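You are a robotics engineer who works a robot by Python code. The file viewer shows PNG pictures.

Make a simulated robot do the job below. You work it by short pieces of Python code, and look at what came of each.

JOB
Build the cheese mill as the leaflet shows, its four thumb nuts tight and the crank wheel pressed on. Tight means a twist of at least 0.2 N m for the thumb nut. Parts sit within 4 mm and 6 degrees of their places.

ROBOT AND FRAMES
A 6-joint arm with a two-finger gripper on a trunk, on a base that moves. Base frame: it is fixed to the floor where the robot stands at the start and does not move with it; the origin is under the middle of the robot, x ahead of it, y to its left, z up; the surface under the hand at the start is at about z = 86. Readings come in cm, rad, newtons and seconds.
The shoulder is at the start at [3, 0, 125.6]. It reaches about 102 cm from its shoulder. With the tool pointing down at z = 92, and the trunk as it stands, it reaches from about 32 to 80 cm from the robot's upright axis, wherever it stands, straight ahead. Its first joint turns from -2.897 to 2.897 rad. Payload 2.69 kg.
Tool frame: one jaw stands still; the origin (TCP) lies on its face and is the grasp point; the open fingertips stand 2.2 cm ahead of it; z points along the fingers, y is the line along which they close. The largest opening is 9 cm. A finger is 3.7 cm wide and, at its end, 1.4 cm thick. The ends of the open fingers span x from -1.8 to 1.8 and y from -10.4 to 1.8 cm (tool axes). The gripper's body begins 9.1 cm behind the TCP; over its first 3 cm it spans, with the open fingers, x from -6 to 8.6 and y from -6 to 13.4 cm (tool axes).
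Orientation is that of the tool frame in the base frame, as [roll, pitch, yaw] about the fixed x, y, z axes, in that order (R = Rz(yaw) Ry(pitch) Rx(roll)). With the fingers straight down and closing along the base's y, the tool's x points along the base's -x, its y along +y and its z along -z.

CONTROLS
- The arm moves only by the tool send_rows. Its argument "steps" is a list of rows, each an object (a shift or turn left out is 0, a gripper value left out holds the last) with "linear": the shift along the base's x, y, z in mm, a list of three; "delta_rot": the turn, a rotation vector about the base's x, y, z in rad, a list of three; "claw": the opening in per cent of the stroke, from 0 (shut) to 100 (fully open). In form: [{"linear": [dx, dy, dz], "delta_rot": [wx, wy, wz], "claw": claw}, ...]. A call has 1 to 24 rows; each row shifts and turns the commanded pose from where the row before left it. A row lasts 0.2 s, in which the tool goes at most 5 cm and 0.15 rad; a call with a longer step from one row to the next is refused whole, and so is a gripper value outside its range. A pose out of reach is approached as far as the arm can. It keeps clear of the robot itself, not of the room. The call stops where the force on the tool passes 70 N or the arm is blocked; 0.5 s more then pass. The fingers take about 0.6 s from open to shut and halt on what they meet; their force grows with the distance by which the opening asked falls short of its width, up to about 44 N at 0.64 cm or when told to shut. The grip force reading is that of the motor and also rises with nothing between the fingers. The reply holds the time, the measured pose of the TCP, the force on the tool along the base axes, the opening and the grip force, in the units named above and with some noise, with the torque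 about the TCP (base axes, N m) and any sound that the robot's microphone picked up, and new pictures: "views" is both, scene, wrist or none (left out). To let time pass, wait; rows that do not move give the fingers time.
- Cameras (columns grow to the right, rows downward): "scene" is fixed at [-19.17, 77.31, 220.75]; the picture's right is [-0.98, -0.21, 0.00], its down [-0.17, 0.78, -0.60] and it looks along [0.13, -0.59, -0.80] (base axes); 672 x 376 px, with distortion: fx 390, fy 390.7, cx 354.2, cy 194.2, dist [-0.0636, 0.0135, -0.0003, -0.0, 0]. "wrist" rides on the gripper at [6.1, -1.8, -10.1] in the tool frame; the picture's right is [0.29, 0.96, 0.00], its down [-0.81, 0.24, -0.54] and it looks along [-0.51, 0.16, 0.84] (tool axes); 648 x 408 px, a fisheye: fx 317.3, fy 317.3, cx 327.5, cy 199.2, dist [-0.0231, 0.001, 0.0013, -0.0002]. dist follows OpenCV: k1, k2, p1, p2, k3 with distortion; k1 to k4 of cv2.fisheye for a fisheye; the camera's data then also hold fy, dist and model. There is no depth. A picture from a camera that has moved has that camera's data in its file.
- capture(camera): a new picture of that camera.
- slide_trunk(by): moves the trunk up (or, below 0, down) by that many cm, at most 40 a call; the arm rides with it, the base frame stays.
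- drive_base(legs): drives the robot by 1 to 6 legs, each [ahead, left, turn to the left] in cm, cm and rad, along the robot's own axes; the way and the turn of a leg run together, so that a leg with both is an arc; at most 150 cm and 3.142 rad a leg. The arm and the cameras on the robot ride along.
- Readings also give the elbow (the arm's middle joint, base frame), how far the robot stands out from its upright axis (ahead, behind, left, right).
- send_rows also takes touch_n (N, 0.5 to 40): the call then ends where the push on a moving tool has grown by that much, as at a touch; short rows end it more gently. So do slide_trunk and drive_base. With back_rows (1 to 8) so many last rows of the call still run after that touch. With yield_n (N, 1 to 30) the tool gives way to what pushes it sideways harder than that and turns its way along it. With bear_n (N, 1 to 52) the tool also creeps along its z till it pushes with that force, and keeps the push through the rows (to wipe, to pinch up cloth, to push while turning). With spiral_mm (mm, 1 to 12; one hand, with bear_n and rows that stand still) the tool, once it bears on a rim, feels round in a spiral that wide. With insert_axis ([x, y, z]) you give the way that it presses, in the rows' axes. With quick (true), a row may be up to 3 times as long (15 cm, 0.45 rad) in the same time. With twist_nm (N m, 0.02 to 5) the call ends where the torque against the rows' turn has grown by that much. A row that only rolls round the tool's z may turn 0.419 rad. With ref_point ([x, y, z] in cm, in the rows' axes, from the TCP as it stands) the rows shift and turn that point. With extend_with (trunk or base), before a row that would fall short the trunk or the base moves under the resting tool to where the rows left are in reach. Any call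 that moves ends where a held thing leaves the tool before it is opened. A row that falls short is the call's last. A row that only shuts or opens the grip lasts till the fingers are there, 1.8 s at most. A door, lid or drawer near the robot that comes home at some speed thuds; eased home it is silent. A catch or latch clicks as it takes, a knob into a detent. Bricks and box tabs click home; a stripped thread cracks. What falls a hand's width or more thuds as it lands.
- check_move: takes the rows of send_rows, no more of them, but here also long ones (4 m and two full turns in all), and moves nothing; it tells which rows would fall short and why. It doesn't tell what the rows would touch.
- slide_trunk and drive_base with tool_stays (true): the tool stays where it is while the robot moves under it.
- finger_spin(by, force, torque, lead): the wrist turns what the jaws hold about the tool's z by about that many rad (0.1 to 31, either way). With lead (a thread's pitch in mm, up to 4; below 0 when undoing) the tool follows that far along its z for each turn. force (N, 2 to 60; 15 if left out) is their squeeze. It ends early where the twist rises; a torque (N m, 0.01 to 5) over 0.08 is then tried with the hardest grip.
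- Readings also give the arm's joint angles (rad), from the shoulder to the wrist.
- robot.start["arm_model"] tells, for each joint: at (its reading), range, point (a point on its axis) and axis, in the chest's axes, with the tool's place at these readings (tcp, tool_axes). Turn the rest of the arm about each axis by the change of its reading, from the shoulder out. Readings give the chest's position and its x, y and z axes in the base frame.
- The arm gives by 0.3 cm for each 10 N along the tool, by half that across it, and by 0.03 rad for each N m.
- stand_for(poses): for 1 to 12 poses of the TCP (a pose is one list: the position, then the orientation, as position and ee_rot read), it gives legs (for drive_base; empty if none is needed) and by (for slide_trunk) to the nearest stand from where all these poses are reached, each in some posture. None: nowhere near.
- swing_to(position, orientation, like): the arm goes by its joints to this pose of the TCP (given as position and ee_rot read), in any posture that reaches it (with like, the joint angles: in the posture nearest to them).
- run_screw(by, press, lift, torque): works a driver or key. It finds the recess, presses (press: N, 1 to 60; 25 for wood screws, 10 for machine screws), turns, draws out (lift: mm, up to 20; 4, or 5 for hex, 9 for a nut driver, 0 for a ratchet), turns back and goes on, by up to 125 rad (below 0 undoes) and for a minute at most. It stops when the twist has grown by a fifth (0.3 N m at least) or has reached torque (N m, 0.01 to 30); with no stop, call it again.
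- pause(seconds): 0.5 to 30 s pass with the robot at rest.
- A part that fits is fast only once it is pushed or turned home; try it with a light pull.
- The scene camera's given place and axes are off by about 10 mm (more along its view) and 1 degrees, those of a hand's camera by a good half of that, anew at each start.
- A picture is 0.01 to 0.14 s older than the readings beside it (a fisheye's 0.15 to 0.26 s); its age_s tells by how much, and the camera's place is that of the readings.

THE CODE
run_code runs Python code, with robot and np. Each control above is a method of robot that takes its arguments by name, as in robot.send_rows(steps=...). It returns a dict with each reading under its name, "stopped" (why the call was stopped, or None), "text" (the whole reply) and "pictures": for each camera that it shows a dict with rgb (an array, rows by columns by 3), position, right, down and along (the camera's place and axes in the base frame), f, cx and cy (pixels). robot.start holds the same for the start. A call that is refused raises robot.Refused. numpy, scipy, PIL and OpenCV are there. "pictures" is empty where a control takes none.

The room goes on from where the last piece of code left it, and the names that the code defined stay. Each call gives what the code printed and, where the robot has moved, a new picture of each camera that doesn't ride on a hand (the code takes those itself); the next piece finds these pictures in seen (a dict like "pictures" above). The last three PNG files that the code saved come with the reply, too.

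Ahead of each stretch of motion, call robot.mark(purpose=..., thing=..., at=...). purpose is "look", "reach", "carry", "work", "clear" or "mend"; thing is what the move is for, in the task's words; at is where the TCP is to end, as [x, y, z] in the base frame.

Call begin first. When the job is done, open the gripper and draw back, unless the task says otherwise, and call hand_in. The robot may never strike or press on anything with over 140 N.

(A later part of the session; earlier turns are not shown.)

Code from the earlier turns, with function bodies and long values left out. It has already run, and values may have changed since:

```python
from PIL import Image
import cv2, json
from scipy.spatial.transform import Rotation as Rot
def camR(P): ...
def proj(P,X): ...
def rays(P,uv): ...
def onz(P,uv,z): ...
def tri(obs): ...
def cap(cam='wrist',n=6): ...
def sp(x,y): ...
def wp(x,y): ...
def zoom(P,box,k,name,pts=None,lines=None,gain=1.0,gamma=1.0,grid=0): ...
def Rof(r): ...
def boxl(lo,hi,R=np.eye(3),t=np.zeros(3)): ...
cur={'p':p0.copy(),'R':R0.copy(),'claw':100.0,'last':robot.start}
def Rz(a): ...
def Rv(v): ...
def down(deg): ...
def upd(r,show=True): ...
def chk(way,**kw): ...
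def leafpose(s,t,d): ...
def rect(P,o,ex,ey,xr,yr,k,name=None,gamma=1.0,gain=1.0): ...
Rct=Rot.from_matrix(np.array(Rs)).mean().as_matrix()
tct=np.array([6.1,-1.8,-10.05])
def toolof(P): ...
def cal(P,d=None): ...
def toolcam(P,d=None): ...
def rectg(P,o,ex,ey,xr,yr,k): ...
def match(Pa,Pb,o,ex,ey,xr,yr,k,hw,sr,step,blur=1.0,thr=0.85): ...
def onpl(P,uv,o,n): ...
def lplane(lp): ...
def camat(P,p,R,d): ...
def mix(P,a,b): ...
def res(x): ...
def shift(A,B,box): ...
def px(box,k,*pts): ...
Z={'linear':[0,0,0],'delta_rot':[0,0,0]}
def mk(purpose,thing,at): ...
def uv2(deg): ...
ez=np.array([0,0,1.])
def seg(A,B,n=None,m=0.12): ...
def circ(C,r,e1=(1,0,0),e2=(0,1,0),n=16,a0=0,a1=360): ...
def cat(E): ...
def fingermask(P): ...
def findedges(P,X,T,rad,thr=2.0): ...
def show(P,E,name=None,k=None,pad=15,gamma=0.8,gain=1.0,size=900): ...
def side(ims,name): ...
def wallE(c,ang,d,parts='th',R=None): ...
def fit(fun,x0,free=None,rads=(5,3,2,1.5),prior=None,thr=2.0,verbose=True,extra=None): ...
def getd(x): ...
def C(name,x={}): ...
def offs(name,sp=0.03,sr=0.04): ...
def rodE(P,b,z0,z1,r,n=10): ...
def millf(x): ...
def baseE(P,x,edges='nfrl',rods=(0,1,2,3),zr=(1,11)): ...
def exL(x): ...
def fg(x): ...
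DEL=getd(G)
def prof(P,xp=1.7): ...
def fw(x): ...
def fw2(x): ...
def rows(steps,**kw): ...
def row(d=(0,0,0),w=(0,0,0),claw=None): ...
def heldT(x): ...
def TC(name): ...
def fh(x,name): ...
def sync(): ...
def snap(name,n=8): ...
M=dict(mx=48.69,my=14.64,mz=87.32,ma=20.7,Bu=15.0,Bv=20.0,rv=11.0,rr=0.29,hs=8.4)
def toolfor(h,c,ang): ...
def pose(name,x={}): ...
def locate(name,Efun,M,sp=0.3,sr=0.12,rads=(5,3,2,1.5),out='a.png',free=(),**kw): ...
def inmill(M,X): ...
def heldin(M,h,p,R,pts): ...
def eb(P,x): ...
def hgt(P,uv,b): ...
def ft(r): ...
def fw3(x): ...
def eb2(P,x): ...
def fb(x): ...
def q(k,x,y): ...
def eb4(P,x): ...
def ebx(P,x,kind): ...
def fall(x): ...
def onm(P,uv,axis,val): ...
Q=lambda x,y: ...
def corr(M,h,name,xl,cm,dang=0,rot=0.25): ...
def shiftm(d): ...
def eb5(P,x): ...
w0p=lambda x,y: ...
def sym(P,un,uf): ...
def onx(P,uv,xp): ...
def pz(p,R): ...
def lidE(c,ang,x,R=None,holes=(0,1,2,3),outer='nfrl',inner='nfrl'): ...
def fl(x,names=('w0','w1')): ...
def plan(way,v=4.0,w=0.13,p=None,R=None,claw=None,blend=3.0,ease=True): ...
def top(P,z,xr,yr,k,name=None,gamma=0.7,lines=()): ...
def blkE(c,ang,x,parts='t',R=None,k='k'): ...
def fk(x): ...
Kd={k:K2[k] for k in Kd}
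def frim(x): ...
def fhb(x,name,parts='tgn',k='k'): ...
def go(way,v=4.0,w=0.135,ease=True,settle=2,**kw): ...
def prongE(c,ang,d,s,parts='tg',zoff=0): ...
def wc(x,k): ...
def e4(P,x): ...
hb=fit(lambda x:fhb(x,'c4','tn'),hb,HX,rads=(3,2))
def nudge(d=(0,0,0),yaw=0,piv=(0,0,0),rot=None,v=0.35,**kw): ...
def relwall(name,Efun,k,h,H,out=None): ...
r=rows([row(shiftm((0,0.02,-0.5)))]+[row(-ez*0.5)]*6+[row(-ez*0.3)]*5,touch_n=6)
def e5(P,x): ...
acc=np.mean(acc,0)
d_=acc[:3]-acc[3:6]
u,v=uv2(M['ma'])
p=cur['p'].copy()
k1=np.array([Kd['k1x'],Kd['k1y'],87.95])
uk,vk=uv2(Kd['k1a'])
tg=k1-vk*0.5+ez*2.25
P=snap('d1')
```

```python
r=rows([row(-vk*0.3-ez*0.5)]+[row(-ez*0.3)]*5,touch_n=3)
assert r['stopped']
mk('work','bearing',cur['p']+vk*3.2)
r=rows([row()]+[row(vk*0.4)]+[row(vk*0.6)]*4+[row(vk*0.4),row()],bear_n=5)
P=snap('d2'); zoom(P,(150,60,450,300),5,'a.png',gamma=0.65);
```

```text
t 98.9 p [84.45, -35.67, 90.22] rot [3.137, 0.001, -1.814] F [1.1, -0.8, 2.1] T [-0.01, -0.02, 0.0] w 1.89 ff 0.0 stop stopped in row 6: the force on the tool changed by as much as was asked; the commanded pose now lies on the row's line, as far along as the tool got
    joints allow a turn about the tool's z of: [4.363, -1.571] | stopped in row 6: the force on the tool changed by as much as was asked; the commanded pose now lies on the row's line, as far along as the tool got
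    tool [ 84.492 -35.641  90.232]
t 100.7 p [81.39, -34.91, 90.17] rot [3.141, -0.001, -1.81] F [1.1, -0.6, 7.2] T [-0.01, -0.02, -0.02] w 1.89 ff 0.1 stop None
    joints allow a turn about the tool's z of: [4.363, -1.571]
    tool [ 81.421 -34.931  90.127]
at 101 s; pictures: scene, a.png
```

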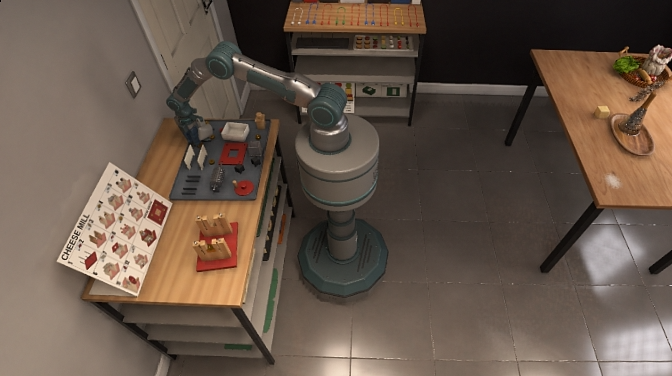

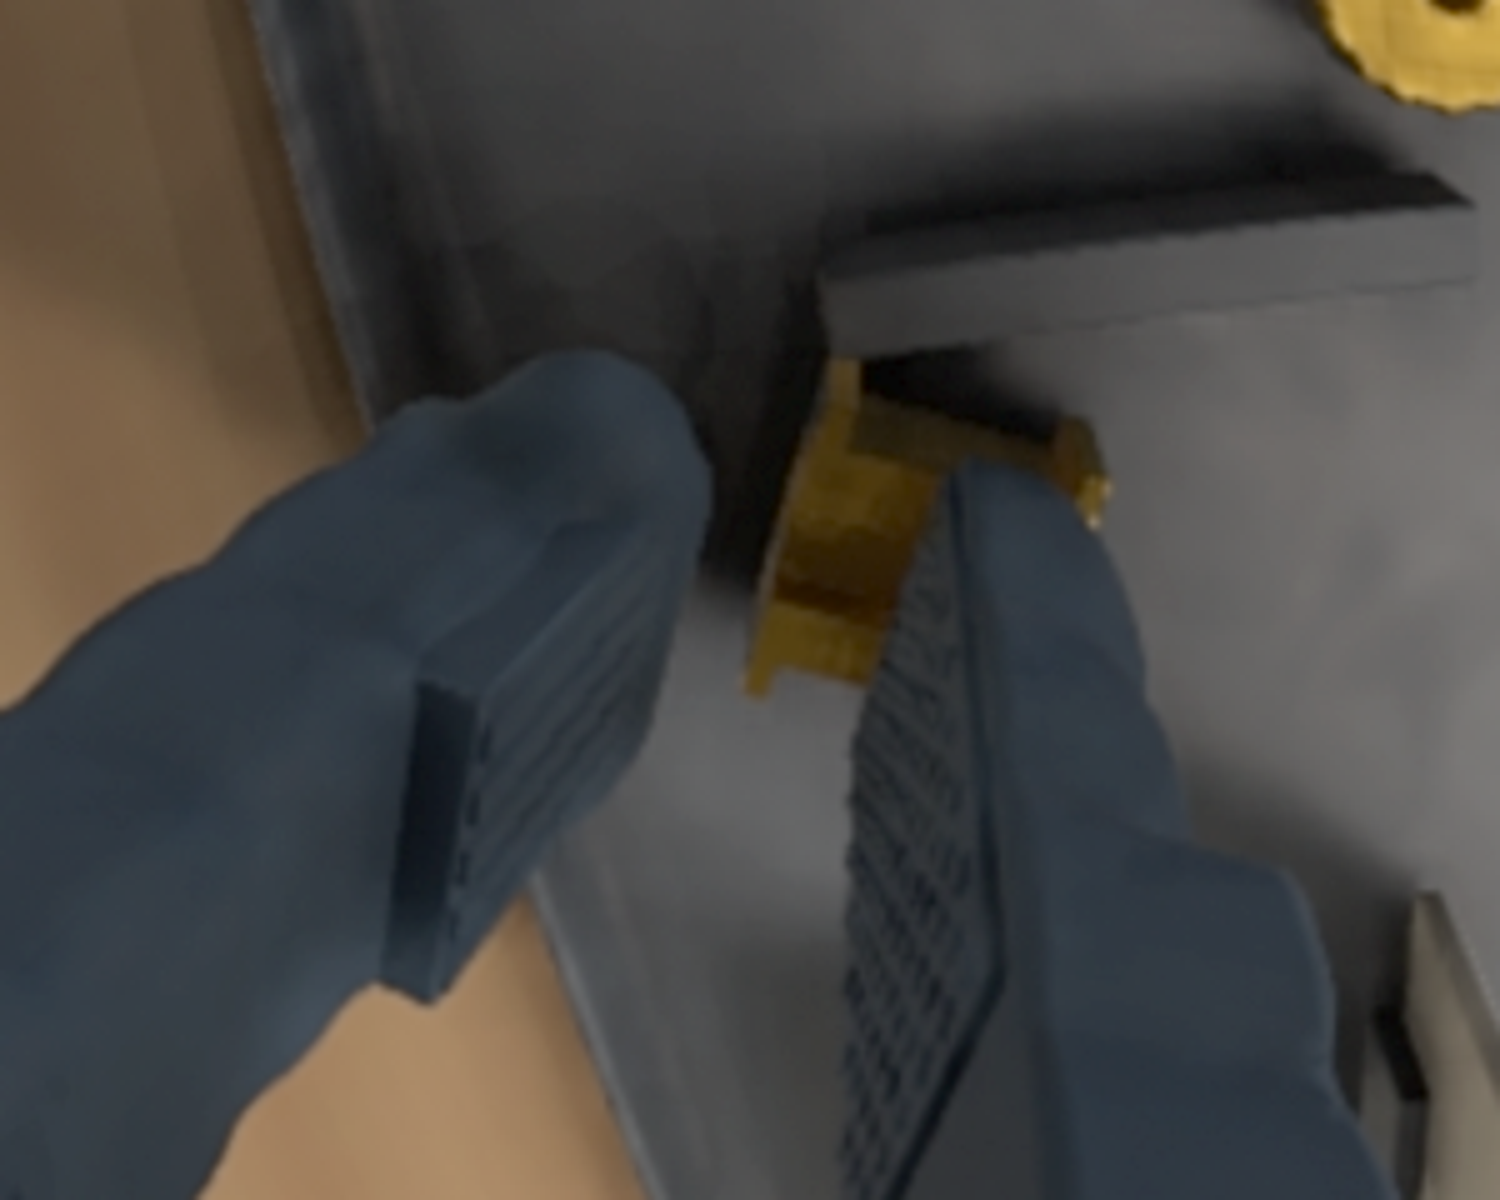

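```python
def fk1(x,name,parts='tn'): return [(C(name),blkE((x['k1x'],x['k1y'],x['kz']),x['k1a'],x,parts))]
kk=fit(lambda x:fk1(x,'d2'),dict(Kd,k1x=80.75,k1y=-34.8,kz=87.9),['k1x','k1y','k1a'],rads=(6,3,2))
k1=np.array([kk['k1x'],kk['k1y'],0]); uk,vk=uv2(kk['k1a'])
tg=k1+vk*(1.35+0.25)+uk*0.12+ez*88.72
mk('reach','bearing',tg)
rows([row(ez*0.7),row(ez*0.3+vk*0.6,claw=30)])
go([(tg+ez*2.0,down(kk['k1a']),39)],v=0.7)
P=snap('d3'); hb=fit(lambda x:fhb(x,'d3'),dict(hb,hx=0.12,hy=-1.6,hz=2.85),['hx','hy','hz','hc'],rads=(6,3,2)); zoom(P,(150,60,450,300),5,'a.png',gamma=0.65);
```

```text
k1x=80.650(0.01) k1y=-34.829(0.02) k1a=64.764(0.64) | n [15] med 0.44
t 101.9 p [80.74, -34.61, 91.0] rot [3.139, -0.001, -1.81] F [0.2, 0.4, 0.2] T [-0.01, -0.02, 0.01] w 2.68 ff 0.1 stop None
    joints allow a turn about the tool's z of: [4.363, -1.571]
    tool [ 80.794 -34.665  90.941]
t 103.1 p [79.24, -33.91, 90.72] rot [-3.139, 0.002, -2.006] F [-1.2, 0.4, -0.1] T [0.0, 0.07, -0.01] w 3.49 ff 0.1 stop None
    mean force: [-0.31, -0.18, 0.14] | joints allow a turn about the tool's z of: [4.189, -1.745]
    tool [ 79.3   -33.879  90.758] err [0.05 0.16 0.04] [ 0.08 -0.16  0.32] q [0.047, 1.098, 0.0, 1.33, 0.002, 0.707, -1.183]
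hx=0.359(0.04) hy=-1.462(0.01) hz=2.663(0.08) hc=-1.969(0.56) | n [35] med 0.44
at 103 s; pictures: scene, a.png
```

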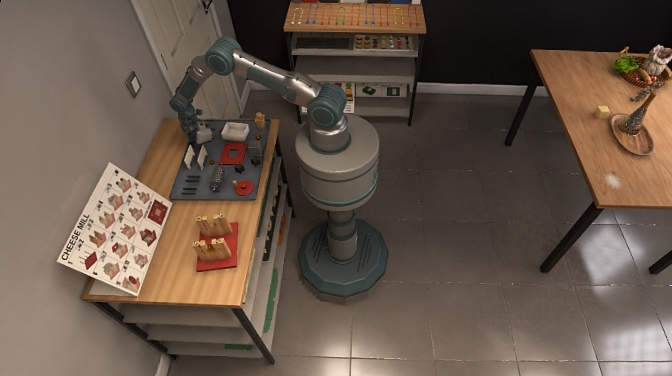

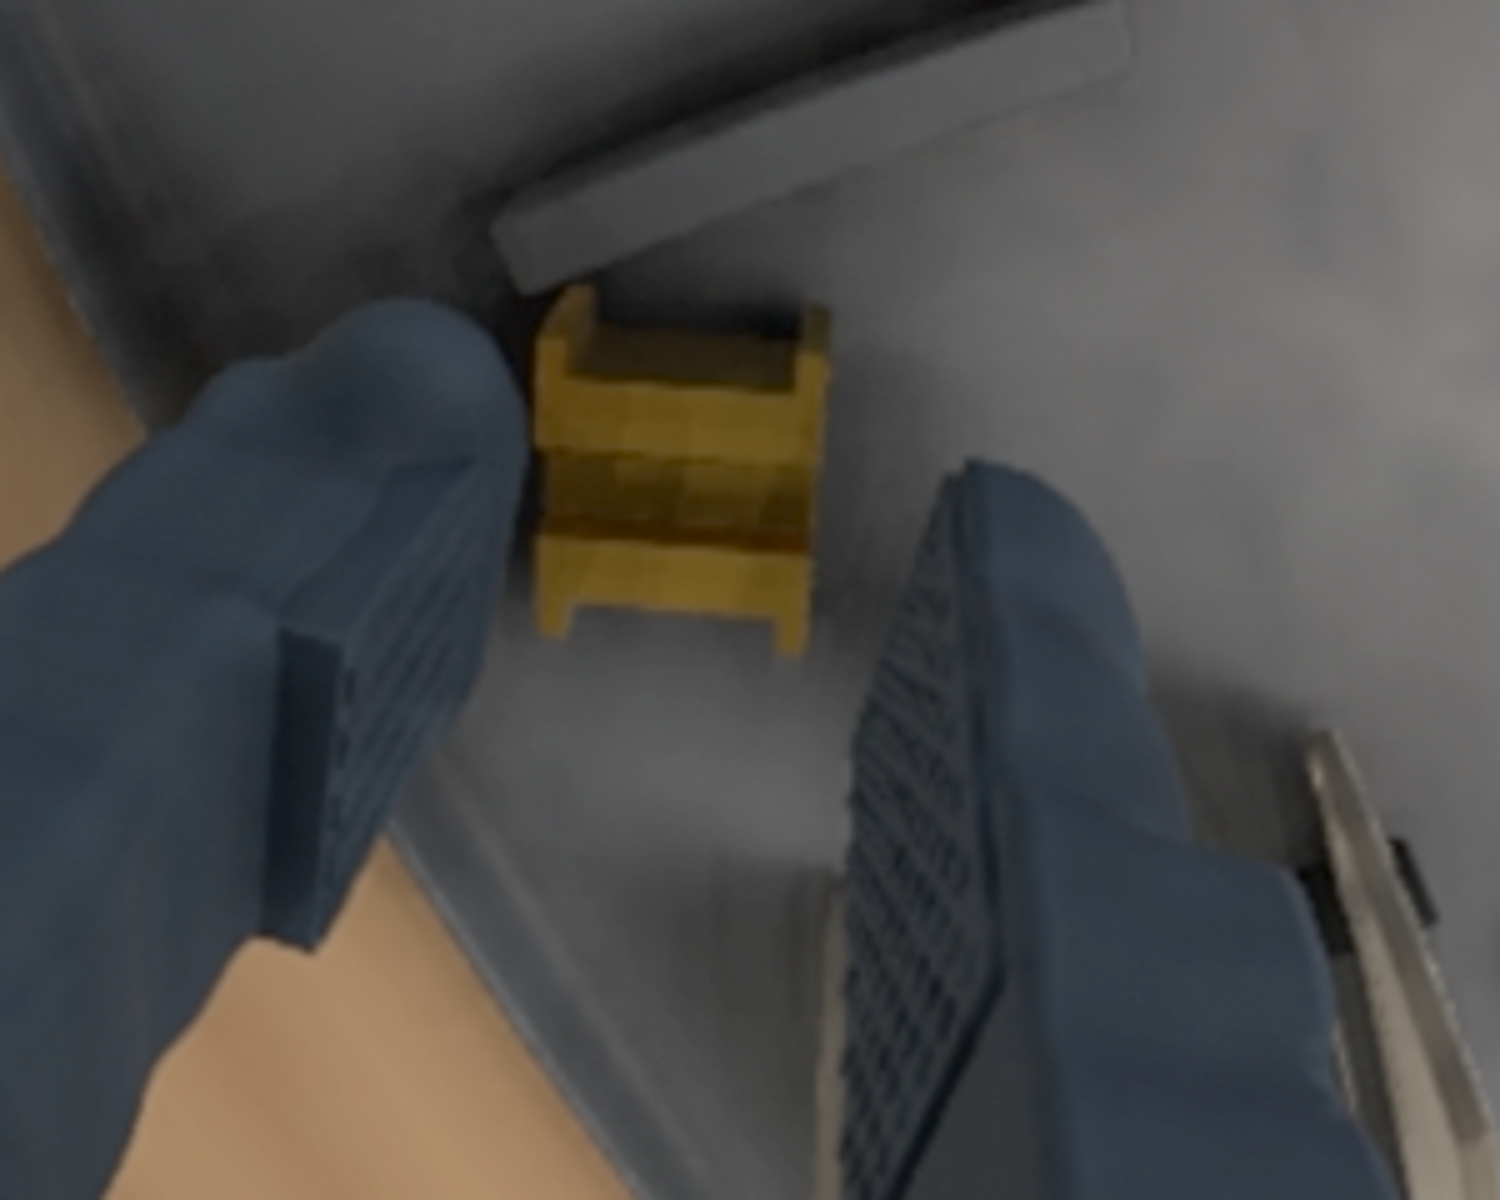

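```python
kk=fit(lambda x:fk1(x,'d3','tgn'),dict(Kd,k1x=80.85,k1y=-34.9,kz=87.9,k1a=76.5),['k1x','k1y','k1a','kz'],rads=(6,3,2,1.5))
show(*fk1(kk,'d3','tgn')[0],'a.png',gamma=0.6,size=700);
```

```text
k1x=80.886(0.01) k1y=-34.931(0.02) k1a=75.860(0.32) kz=88.028(0.05) | n [46] med 0.22
at 103 s; pictures: a.png
```

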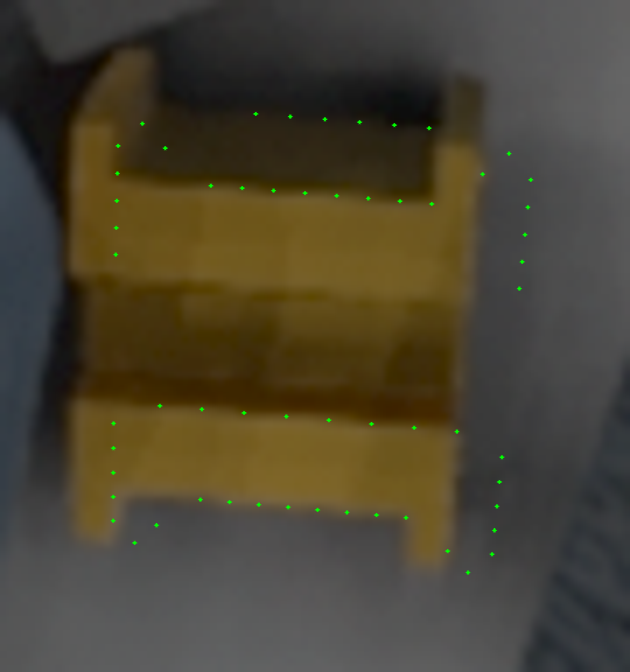

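```python
kk=fit(lambda x:fk1(x,'d3','tgn'),dict(kk,k1x=81.2,k1y=-35.0),['k1x','k1y','k1a','kz'],rads=(3,2,1.5))
a=show(*fk1(kk,'d3','tgn')[0],gamma=0.6,size=700)
k1=np.array([kk['k1x'],kk['k1y'],0]); uk,vk=uv2(kk['k1a'])
tg=k1+vk*(1.35+0.25)+uk*0.1+ez*88.72; Rg=down(kk['k1a'])
fo=[np.array(L)@Rg.T+tg for L in ([[-1.6,0,0],[1.6,0,0],[1.6,1.5,0],[-1.6,1.5,0],[-1.6,0,0]],[[-1.6,-3.5,0],[1.6,-3.5,0],[1.6,-5.1,0],[-1.6,-5.1,0],[-1.6,-3.5,0]])]
side([a,top(C('d3'),87.9,(76,88),(-41,-30),55,lines=fo),top(C('c1'),87.9,(76,88),(-41,-30),55,lines=fo)],'a.png')
```

```text
k1x=81.197(0.01) k1y=-34.975(0.02) k1a=76.516(0.21) kz=87.961(0.03) | n [58] med 0.17
at 103 s; pictures: a.png
```

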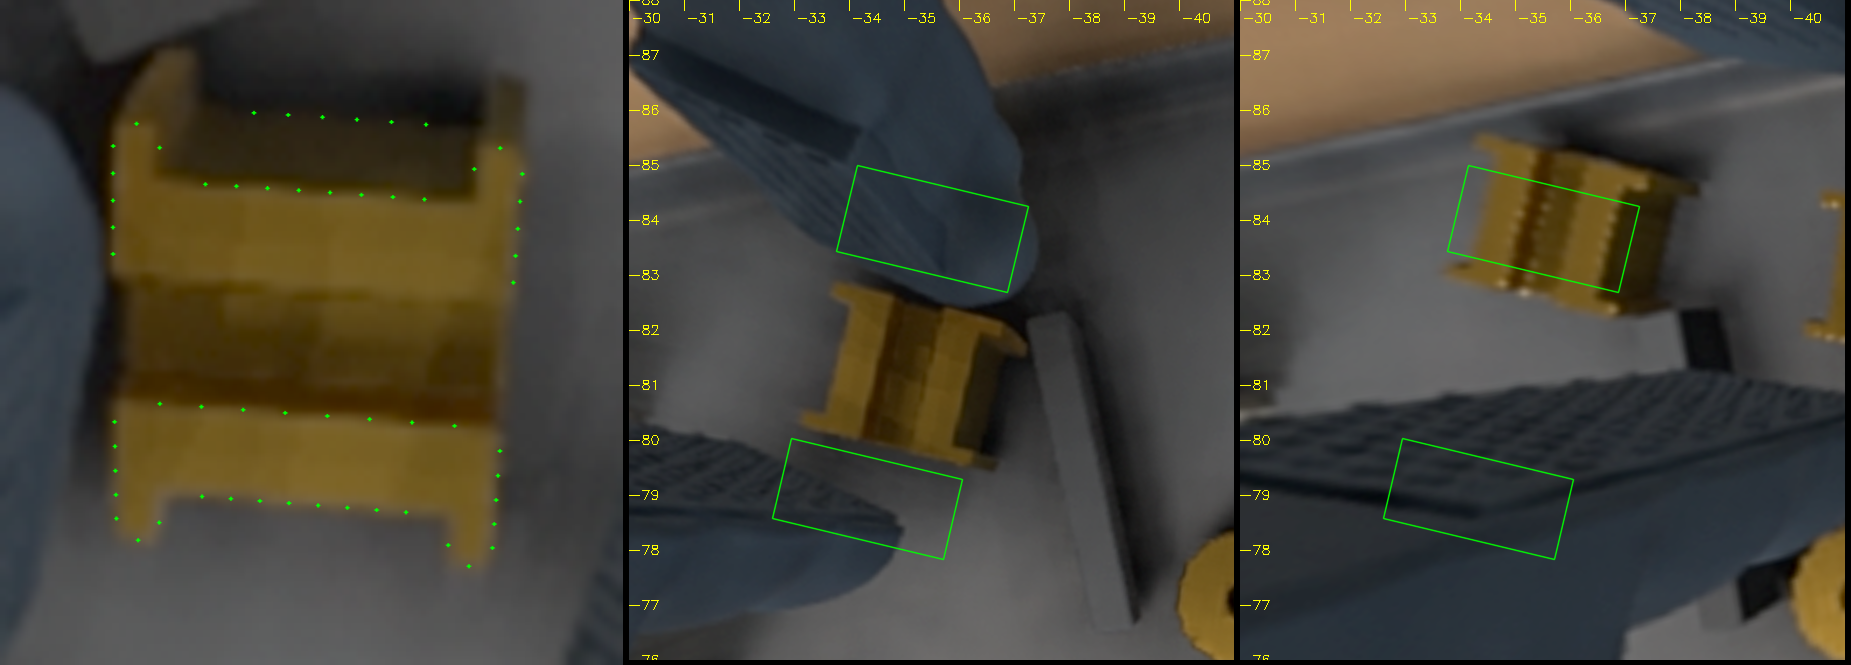

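```python
mk('reach','bearing',tg)
go([(tg+ez*1.9,Rg,38),(tg+ez*0.05,None,38)],v=0.7,w=0.1,settle=1)
P=snap('d4'); hb=fit(lambda x:fhb(x,'d4'),dict(hb,hx=0.1,hy=-1.6,hz=0.9,hc=0),['hx','hy','hz','hc'],rads=(4,3,2))
a=show(*fhb(hb,'d4')[0],gamma=0.6,size=600)
gap=-hb['hy']-1.33; print(gap,cur['p'])
assert -0.05<gap<0.5
rows([row(-vk*max(0,gap-0.08)+ez*(88.72-cur['p'][2]),claw=34),row(claw=0),row()])
P=snap('d5'); hb=fit(lambda x:fhb(x,'d5'),dict(hb,hy=-1.33),['hx','hy','hz','hc'],rads=(4,3,2))
side([a,show(*fhb(hb,'d5')[0],gamma=0.6,size=600)],'a.png')
```

```text
t 104.7 p [79.47, -34.77, 88.84] rot [3.141, 0.002, -1.809] F [0.0, 0.0, 0.8] T [0.0, 0.02, 0.03] w 3.49 ff 0.0 stop None
    joints allow a turn about the tool's z of: [4.363, -1.571]
    tool [ 79.528 -34.76   88.76 ] err [-0.14 -0.26 -0.01] [ 0.19  0.08 -0.17] q [0.059, 1.14, 0.0, 1.299, 0.005, 0.702, -1.393]
hx=-0.051(0.02) hy=-1.664(0.00) hz=1.101(0.03) hc=-0.074(0.21) | n [58] med 0.13
0.33393368037327775 [ 79.528 -34.76   88.76 ]
t 105.6 p [79.66, -34.69, 88.84] rot [3.139, 0.003, -1.809] F [-1.0, 1.0, 2.3] T [0.03, 0.02, -0.02] w 2.65 ff 43.6 stop None
    mean force: [-0.1, 0.25, 1.81] | joints allow a turn about the tool's z of: [4.363, -1.571]
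    tool [ 79.744 -34.737  88.79 ]
hx=-0.021(0.02) hy=-1.334(0.01) hz=0.874(0.04) hc=-0.591(0.24) | n [48] med 0.14
at 106 s; pictures: scene, a.png
```

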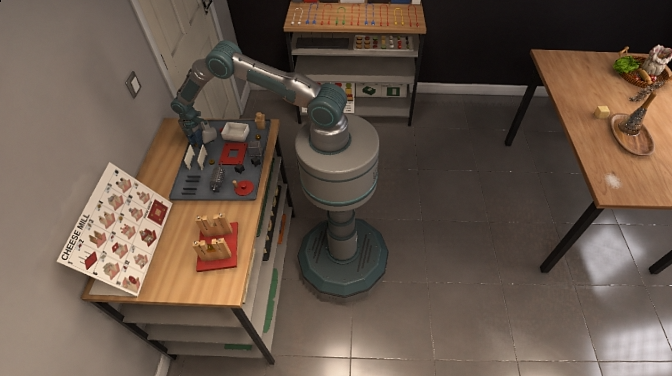

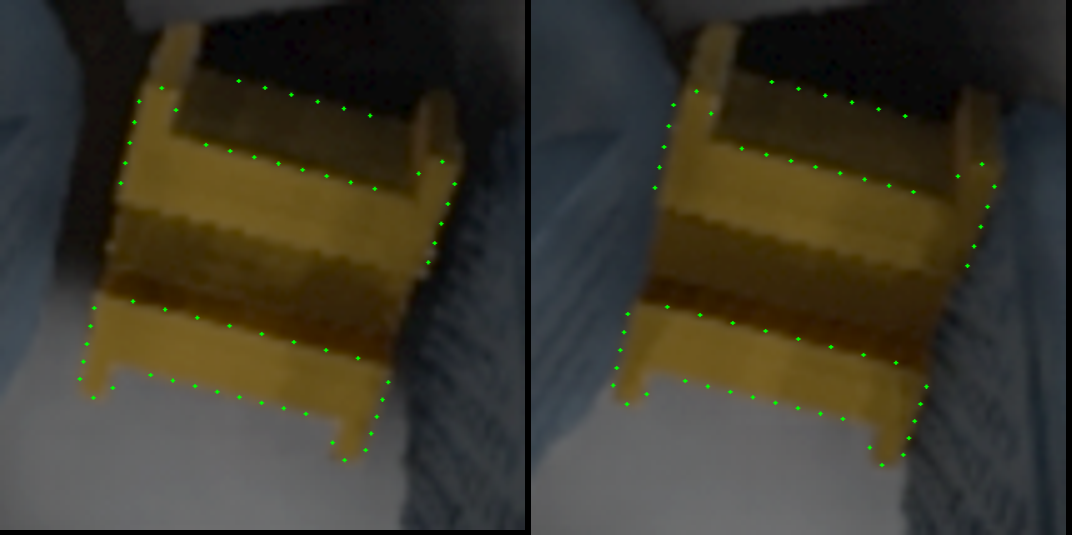

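```python
_findedges=findedges
def hidden(c,X,occ,eps=0.06):
    hid=np.zeros(len(X),bool)
    for o,R,hf in occ:
        a=(c-o)@R; b=(X-o)@R; d=b-a; d=np.where(np.abs(d)<1e-9,1e-9,d); hf=np.array(hf)-eps
        t1=(-hf-a)/d; t2=(hf-a)/d; tn=np.minimum(t1,t2).max(1); tf=np.maximum(t1,t2).min(1)
        hid|=(tn<tf)&(tn<1)&(tf>0)
    return hid
def findedges(P,X,T,rad,thr=2.0):
    e,n,ok=_findedges(P,X,T,rad,thr)
    if P.get('occ'): ok=ok&~hidden(P['position'],X,P['occ'])
    return e,n,ok
def show(P,E,name=None,k=None,pad=15,gamma=0.8,gain=1.0,size=900):
    X,T=cat(E); a=proj(P,X); h_,w_=P['rgb'].shape[:2]
    keep=(a[:,0]>0)&(a[:,0]<w_)&(a[:,1]>0)&(a[:,1]<h_)
    if P.get('occ'): keep&=~hidden(P['position'],X,P['occ'])
    a=a[keep]
    x0,y0=np.maximum(a.min(0)-pad,0).astype(int); x1,y1=np.minimum(a.max(0)+pad,[w_,h_]).astype(int)
    k=k or int(max(1,min(12,size/max(x1-x0,y1-y0))))
    im=zoom(P,(x0,y0,x1,y1),k,None,gamma=gamma,gain=gain).copy()
    for q_ in a: cv2.circle(im,(int(((q_[0]+0.5-x0)*k-0.5)*16),int(((q_[1]+0.5-y0)*k-0.5)*16)),20,(0,255,0),-1,cv2.LINE_AA,4)
    if name: Image.fromarray(im).save(name)
    return im
def wallocc(x):
    o=[]
    for k in 'LR':
        c,a=wc(x,k); R=Rz(np.radians(a)); 
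        o.append((c-ez*8.35,R,(5.45,0.97,3.35)))
        for s in (-1,1): o.append((c+R@np.array([s*3.36,0,-2.5]),R,(2.09,0.97,2.5)))
    return o
def heldocc(P,h,cen,hf,pad=0.15):
    # box on the held part, in the camera's world pose
    Rt=camR(P).T@(Rct@Rv(DEL[3:]).T); pt=P['position']-Rt@(tct+DEL[:3]); t,Rh=heldT(h)
    return (pt+Rt@(t+Rh@np.array(cen,float)),Rt@Rh,np.array(hf)+pad)
def millE(extra=None,base=True):
    def fn(P,x):
        f=millf(x); a,b=7.5,9.975; E=[]
        for k in 'LR':
            for s in (-1,1): E+=prongE(*wc(x,k),x,s,'esoig')
        if base: E+=[seg(f(-a,-b),f(-a,b),24,0.03),seg(f(-a,b),f(a,b),14,0.04),seg(f(-a,-b),f(a,-b),14,0.04)]
        P['occ']=wallocc(x)+(extra(P,x) if extra else [])
        return E+baseE(P,x,'',(0,1,2,3),(12.1,12.7))
    return fn
M.update(mx=48.72,my=14.62,ma=20.4,Lu=-0.12,Ru=-0.12,Lv=5.43,Rv=-5.44,La=0.1,Ra=0.1,WT=11.7,mz=87.5)
hb.update(hx=-0.03,hy=-1.33,hz=0.9,hc=0,ha=0,hb=0)
def approach(way,pt,Rt,v=4.3,d=(0.25,-0.25,1.2),claw=None,settle=2):
    "flowing move whose last stretch is slow"
    d=shiftm(d); rws,pe,Re,ce=plan(list(way)+[(pt+d,Rt,claw)],v,0.14)
    rws=rws[:-1]+[dict(rws[-1],linear=[a+b for a,b in zip(rws[-1]['linear'],row(-d*0.3)['linear'])])]+[row(-d*k) for k in (0.28,0.24,0.18)]
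    ch=[rws[i:i+24] for i in range(0,len(rws),24)]
    if len(rws)>24: ch=[rws[:-4],rws[-4:]] if len(rws)<=28 else ch
    if len(ch[-1])+settle<=24: ch[-1]=ch[-1]+[dict(Z) for _ in range(settle)]
    else: ch.append([dict(Z) for _ in range(settle)])
    for c_ in ch:
        r=robot.send_rows(steps=c_); upd(r)
        if r['stopped']: break
    cur['claw']=ce; sync(); print('    tool',cur['p'],'err',np.round(cur['p']-pt,2),np.round(np.degrees(Rot.from_matrix(cur['R']@Rt.T).as_rotvec()),2),'q',r['joint angles']); return r
c,a=wc(M,'R'); pt,Rt=toolfor(hb,c+ez*(1.52+0.7),a)
mk('carry','bearing',pt-ez*5.7)
p=cur['p']
approach([(p+ez*3.5,None),(p+np.array([-3,2,10]),down(70)),(np.array([56,0,105]),down(28)),(pt+ez*2.6,Rt)],pt,Rt)
P=snap('d6')
eB=millE(lambda P,x:[heldocc(P,hb,(0,0,-0.75),(1.58,1.35,0.76))])
xl,d,a_=relwall('d6',eB,'R',hb,1.52,out='a.png')
zoom(P,(250,100,370,260),6,'b.png',gamma=0.7);
```

```text
t 111.0 p [50.19, 10.75, 102.17] rot [-3.138, 0.002, -2.786] F [-0.3, 0.5, 0.5] T [0.03, -0.02, 0.0] w 2.65 ff 44.2 stop None
    mean force: [-0.16, -0.1, -0.74] | joints allow a turn about the tool's z of: [2.443, -3.491]
    tool [ 50.278  10.733 102.184] err [ 0.27  0.02 -0.14] [-0.17 -0.09 -0.08] q [-0.848, 0.714, 0.0, 1.78, -0.005, 0.646, 0.497]
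held bottom - slot mouth [0.228 0.128 0.626] angles [-0.178 -0.038 -0.286]
at 111 s; pictures: scene, a.png, b.png
```

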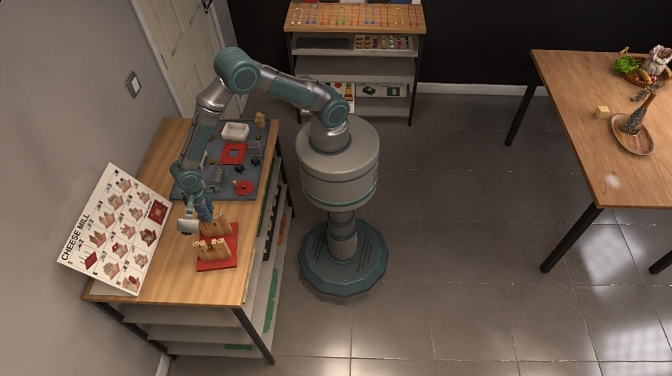

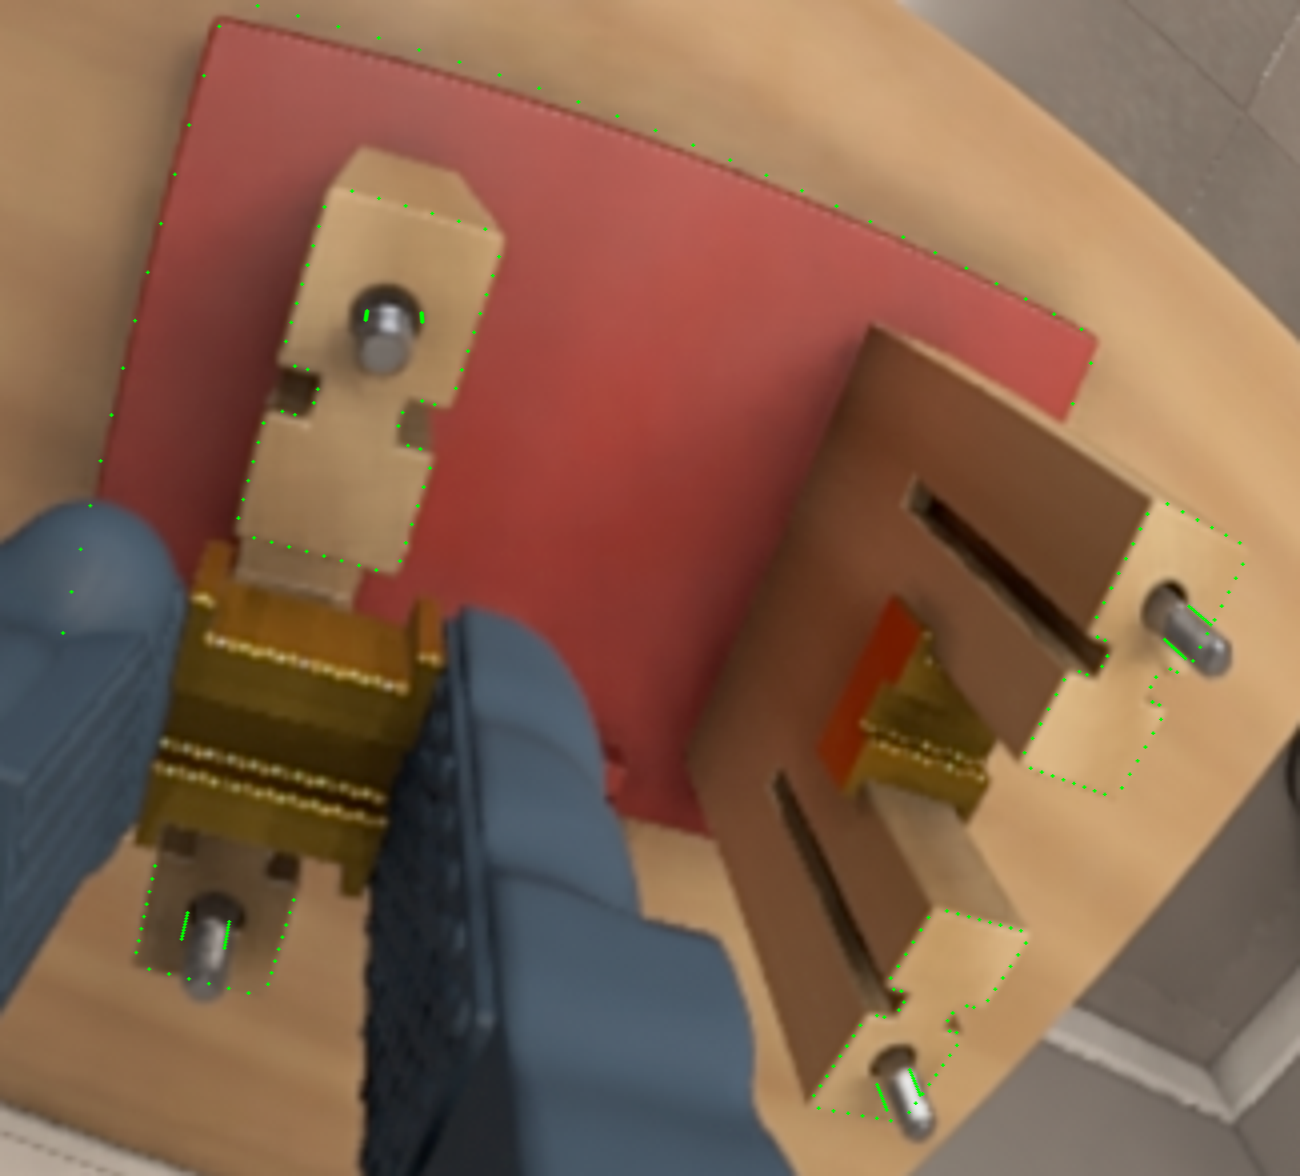

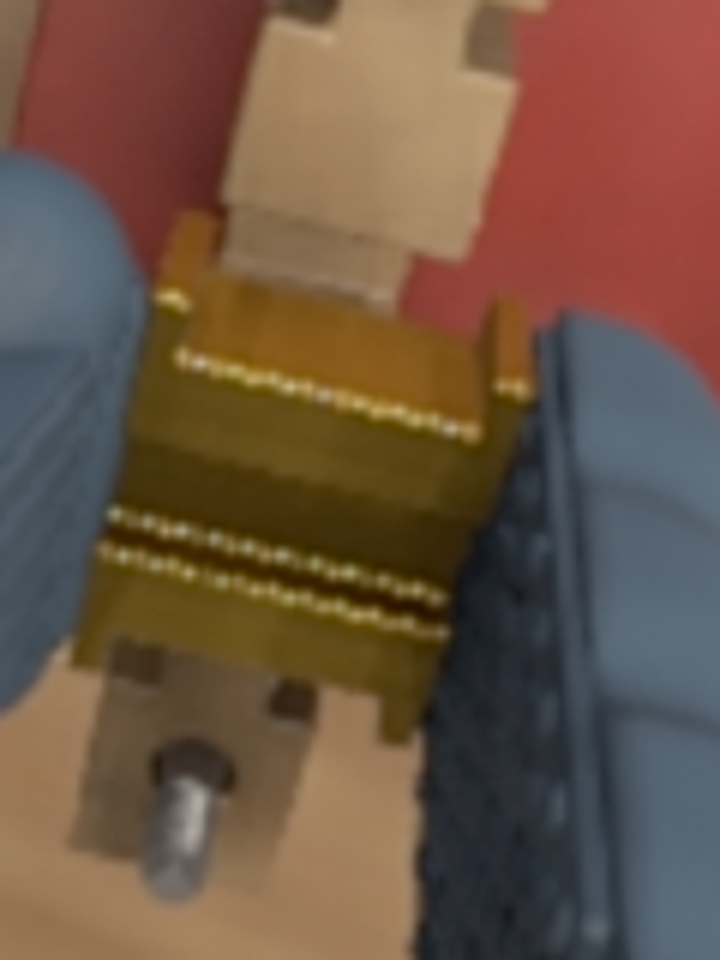

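```python
def wallsE(extra=None):
    def fn(P,x):
        E=[]
        for k in 'LR':
            for s in (-1,1): E+=prongE(*wc(x,k),x,s,'esoig')
        P['occ']=wallocc(x)+(extra(P,x) if extra else [])
        return E
    return fn
def relwall(name,Efun,k,h,H,out=None):
    xl=locate(name,Efun,M,out=None,sr=0.1,rads=(7,4,2),verbose=False)
    pri=offs(name,0.3,0.1); pri[name+'_c']=(0,0.4)
    pri.update({q_:(M[q_],0.15) for q_ in ('Lu','Lv','Ru','Rv')}); pri.update({q_:(M[q_],0.5) for q_ in ('La','Ra')})
    def fn(x): P=C(name,x); return [(P,Efun(P,x))]
    xl=fit(fn,xl,list(pri),prior=pri,rads=(2.5,1.5),verbose=False)
    if out: show(*fn(xl)[0],out,size=1300)
    X,a_=heldin(M,h,*pose(name,xl),[(0,0,-H)]); d=X[0]-[xl[k+'u'],xl[k+'v'],xl['WT']]
    print('held bottom - slot mouth',d,'angles',a_-[0,0,xl[k+'a']],'walls',np.array([xl[q_] for q_ in ('Lu','Lv','La','Ru','Rv','Ra')]),'off',np.array([xl[name+'_'+q_] for q_ in 'xyzabc'])); return xl,d,a_-[0,0,xl[k+'a']]
eB=wallsE(lambda P,x:[heldocc(P,hb,(0,0,-0.75),(1.58,1.35,0.76))])
xl,d,a_=relwall('d6',eB,'R',hb,1.52)
nudge((-d[0]*0.75,-d[1]*0.75,-0.35),v=0.16)
P=snap('d7'); xl,d,a_=relwall('d7',eB,'R',hb,1.52)
zoom(P,(250,100,370,260),6,'b.png',gamma=0.7);
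```

```text
held bottom - slot mouth [0.231 0.124 0.622] angles [-0.155 -0.067 -0.286] walls [-0.155  5.409  0.066 -0.087 -5.465  0.207] off [-0.056  0.173  0.054  0.045 -0.029 -0.095]
t 112.3 p [50.09, 10.62, 101.82] rot [-3.138, 0.002, -2.786] F [0.6, 0.2, -1.2] T [0.03, 0.0, -0.01] w 2.61 ff 44.2 stop None
    mean force: [0.04, 0.67, -0.67] | joints allow a turn about the tool's z of: [2.443, -3.491]
    tool [ 50.102  10.629 101.784] err [-0.05  0.04 -0.05] [ 0.02 -0.04 -0.03] q [-0.85, 0.717, 0.0, 1.787, -0.005, 0.635, 0.501]
held bottom - slot mouth [ 0.043 -0.008  0.128] angles [-0.196 -0.103 -0.271] walls [-0.159  5.415  0.124 -0.087 -5.45   0.157] off [-0.016  0.104 -0.04   0.004 -0.036 -0.103]
at 112 s; pictures: scene, b.png
```

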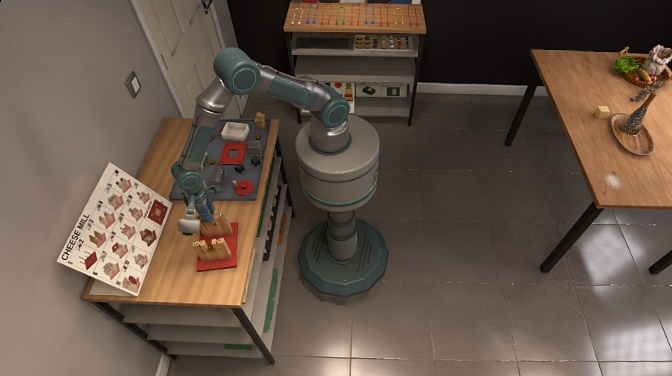

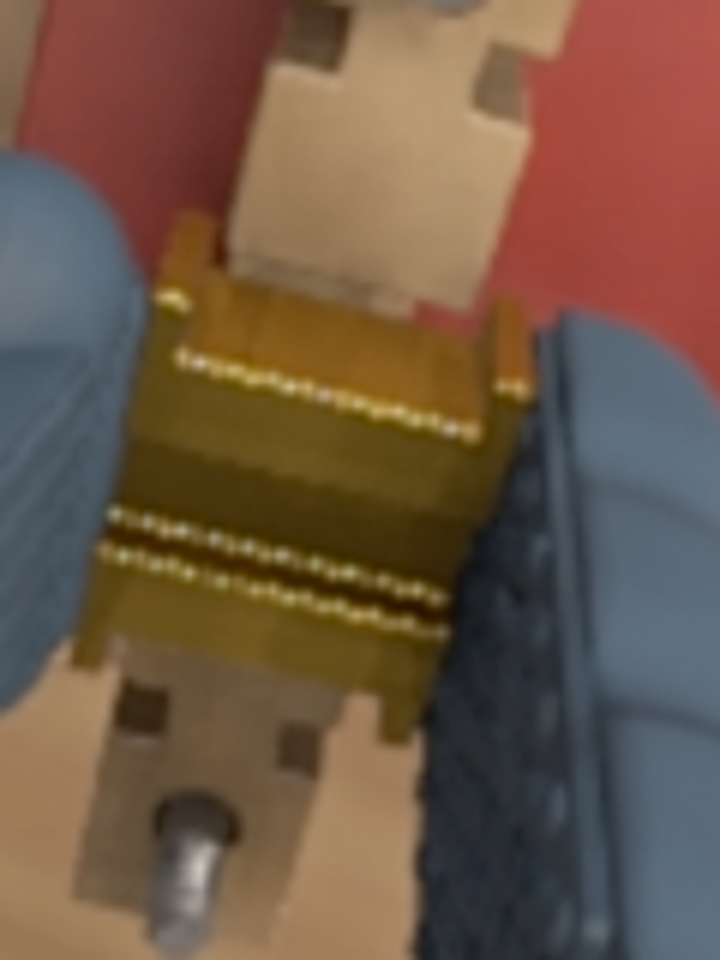

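```python
r=rows([row(shiftm((-0.06,-0.01,0))),row(-ez*0.15),row(-ez*0.3)]+[row(-ez*0.5)]*8+[row(-ez*0.3)]*5,touch_n=5); ft(r)
P=snap('d8'); xl,d,a_=relwall('d8',eB,'R',hb,1.52)
zoom(P,(0,0,648,408),2,'a.png',gamma=0.7);
```

```text
t 115.9 p [50.04, 10.5, 96.57] rot [-3.137, 0.0, -2.783] F [0.8, 1.7, -1.3] T [0.04, 0.01, -0.02] w 2.61 ff 43.9 stop stopped in row 15: the force on the tool changed by as much as was asked; the commanded pose now lies on the row's line, as far along as the tool got
    joints allow a turn about the tool's z of: [2.443, -3.491] | stopped in row 15: the force on the tool changed by as much as was asked; the commanded pose now lies on the row's line, as far along as the tool got
    tool [50.076 10.563 96.573]
    mill F [ 1.342  1.315 -1.3  ] T [ 0.041 -0.005 -0.02 ]
held bottom - slot mouth [ 0.006 -0.069 -4.971] angles [-0.226 -0.192 -0.161] walls [-0.158  5.429  0.304 -0.088 -5.46   0.091] off [-0.007  0.089  0.071  0.074 -0.168 -0.175]
at 116 s; pictures: scene, a.png
```

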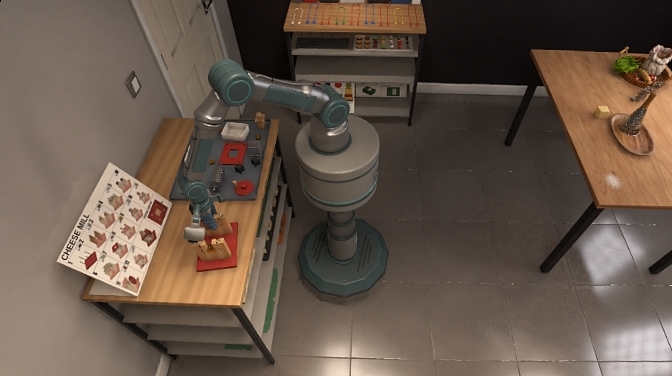

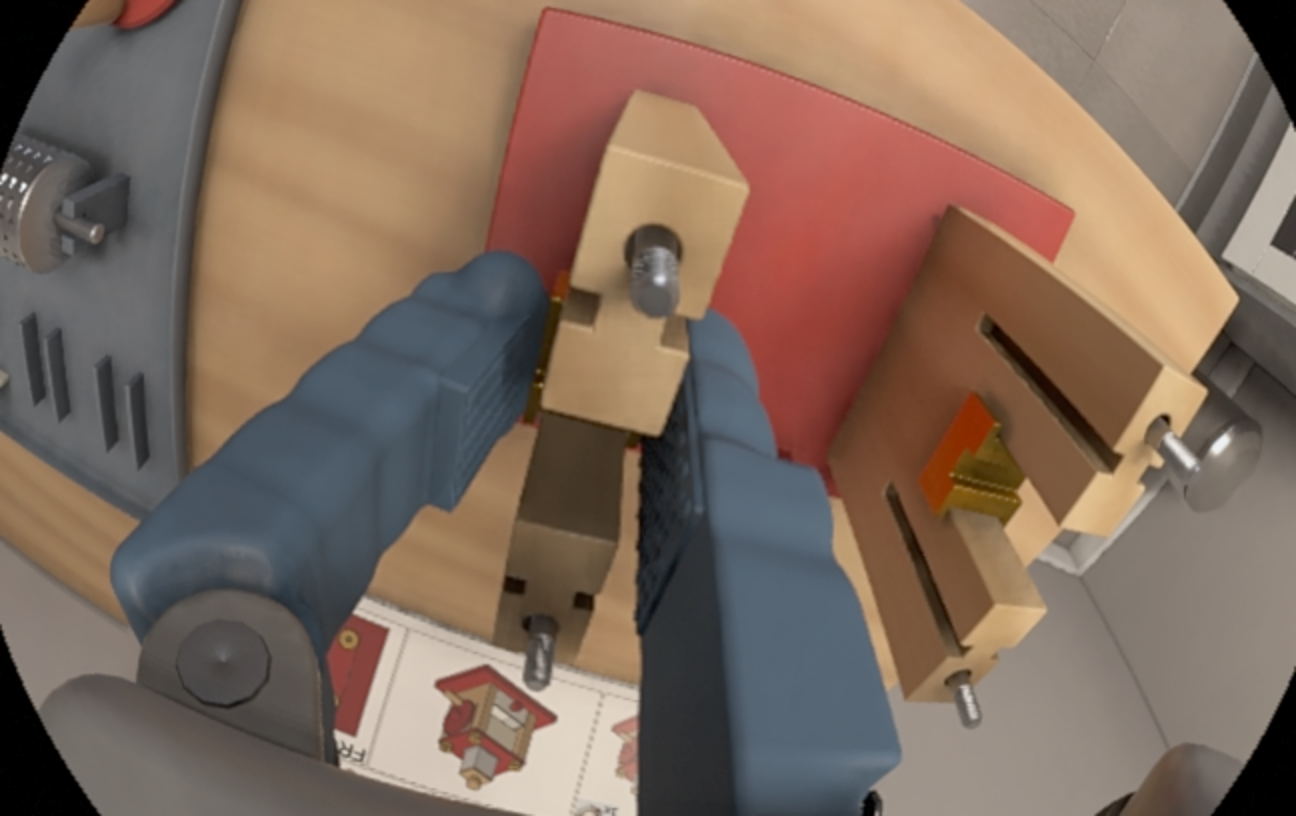

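```python
M.update(my=14.52,ma=20.5)
def cylE(P,A,B,r,n=10,sides=(-1,1),m=0.05):
    A=np.array(A,float);B=np.array(B,float); ax=(B-A)/np.linalg.norm(B-A); d=P['position']-A; d-=ax*(d@ax); D=np.linalg.norm(d); d/=D; s=np.cross(ax,d)
    ca=r/D; sa=np.sqrt(1-ca*ca)
    return [seg(A+r*(d*ca+q_*s*sa),B+r*(d*ca+q_*s*sa),n,m) for q_ in sides]
def arcE(P,Cn,ax,r,span=70,n=9):
    d=P['position']-Cn; d-=ax*(d@ax); d/=np.linalg.norm(d); return circ(Cn,r,d,np.cross(ax,d),n,-span,span)
def drumE(P,c,ax,x,parts='cesl'):
    c=np.array(c,float); E=[]; h_=x['DL']/2
    if 'c' in parts: E+=cylE(P,c-ax*h_,c+ax*h_,x['DR'],12)
    if 'e' in parts: E+=[arcE(P,c+ax*h_*s,ax,x['DR']) for s in (-1,1)]
    if 's' in parts: E+=cylE(P,c+ax*(h_+1.2),c+ax*x['DS'],x['Dr'],4)+[arcE(P,c+ax*x['DS'],ax,x['Dr'],40,3)]
    if 'l' in parts: E+=cylE(P,c-ax*(h_+1.4),c-ax*x['DG'],x['Dr'],6)+[arcE(P,c-ax*x['DG'],ax,x['Dr'],40,3)]
    return E
Pc=C('c0');P1=C('w1')
print(tri([(Pc,q(3,806,311)),(P1,px((120,70),6,(90,236))[0]),(C('b4'),q(2,60,107))]),tri([(Pc,q(3,1249,507)),(P1,px((120,70),6,(848,228))[0]),(C('b4'),q(2,233,164)),(C('d8'),q(2,97,234))]))
zoom(Pc,(255,85,430,195),8,'a.png',gamma=0.7);
```

```text
(array([ 63.653, -24.4  ,  90.038]), [array([ 0.6, -0.7]), array([-0.4,  1. ]), array([ 0.3, -0.3])]) (array([60.325, -9.12 , 89.796]), [array([ 0.2, -0.1]), array([-0.4,  0.6]), array([0.8, 0.2]), array([-0.5, -0.7])])
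at 116 s; pictures: a.png
```

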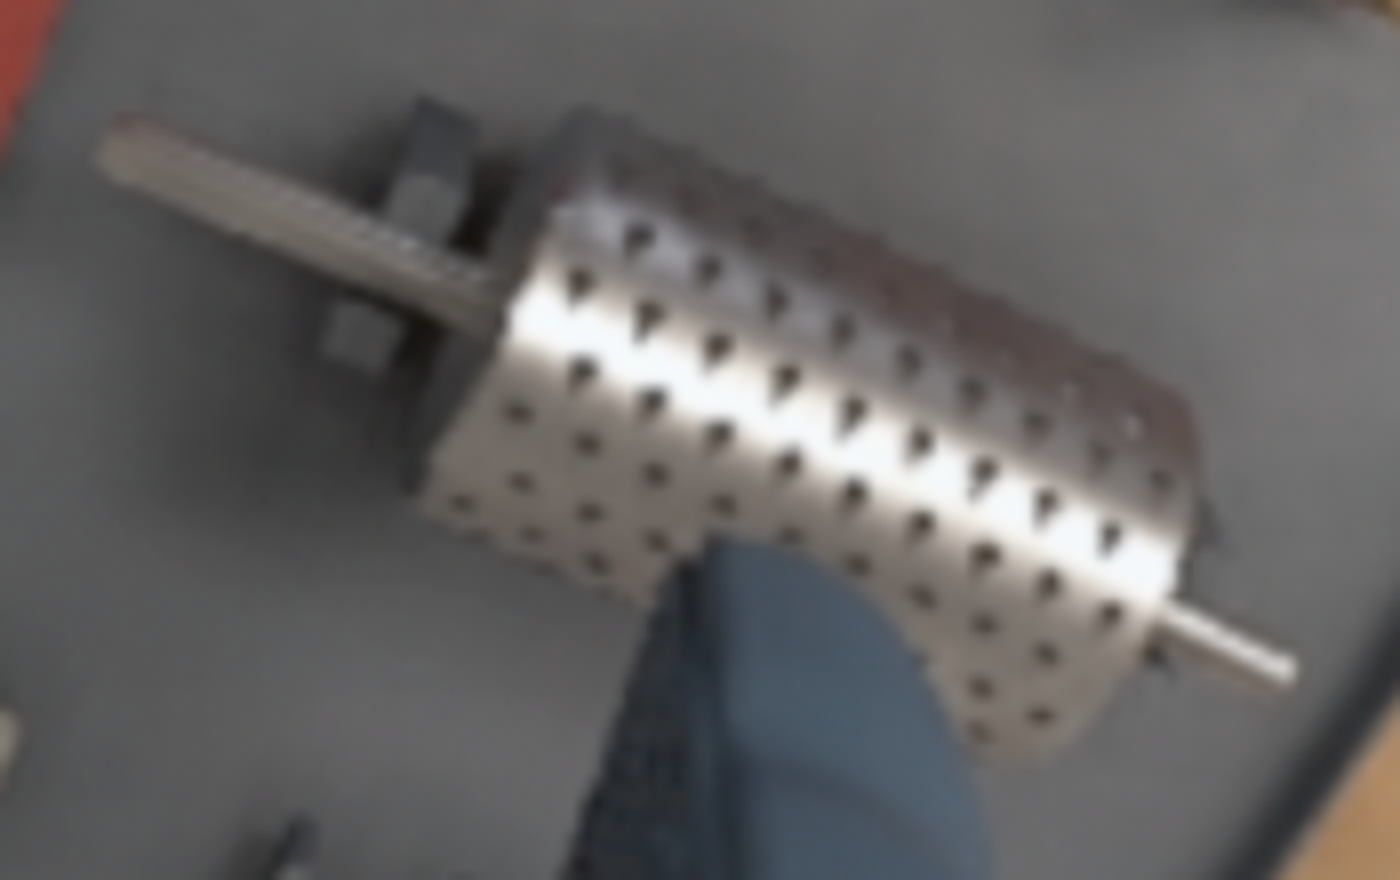

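```python
Dd=dict(Dx=61.85,Dy=-15.9,Dz=89.9,Da=12.2,DL=7.8,DR=2.6,Dr=0.4,DS=6.95,DG=8.7)
pri={}
for k in ('c0','w1','b4'): pri.update(offs(k,0.06,0.08))
for k in ('w1','b4'): pri[k+'_x']=(0.1,0.15); pri[k+'_y']=(0.1,0.15)
def fd(x):
    c=(x['Dx'],x['Dy'],x['Dz']); ax=uv2(x['Da'])[1]; o=[]
    for n_,pt_ in (('c0','cesl'),('w1','cesl'),('b4','ces')):
        P=C(n_,x); o.append((P,drumE(P,c,ax,x,pt_)))
    return o
D2=fit(fd,dict(Dd,**{k:m for k,(m,s) in pri.items()}),prior=pri,rads=(4,3,2,1.5),thr=3)
side([show(*w_,size=620,pad=8,gamma=0.7) for w_ in fd(D2)],'a.png')
```

```text
Dx=61.923(0.07) Dy=-15.905(0.06) Dz=89.629(0.14) Da=12.587(0.11) DL=8.022(0.04) DR=2.526(0.01) Dr=0.348(0.01) DS=6.880(0.04) DG=8.787(0.05) c0_x=0.015(0.05) c0_y=0.009(0.06) c0_z=0.014(0.05) c0_a=0.026(0.08) c0_b=-0.004(0.08) c0_c=-0.017(0.07) w1_x=0.172(0.07) w1_y=0.007(0.09) w1_z=-0.023(0.05) w1_a=-0.009(0.08) w1_b=-0.006(0.08) w1_c=0.035(0.07) b4_x=-0.064(0.08) b4_y=0.134(0.12) b4_z=0.009(0.06) b4_a=0.001(0.08) b4_b=0.012(0.08) b4_c=-0.036(0.07) | n [50, 65, 39] med 0.21
at 116 s; pictures: a.png
```

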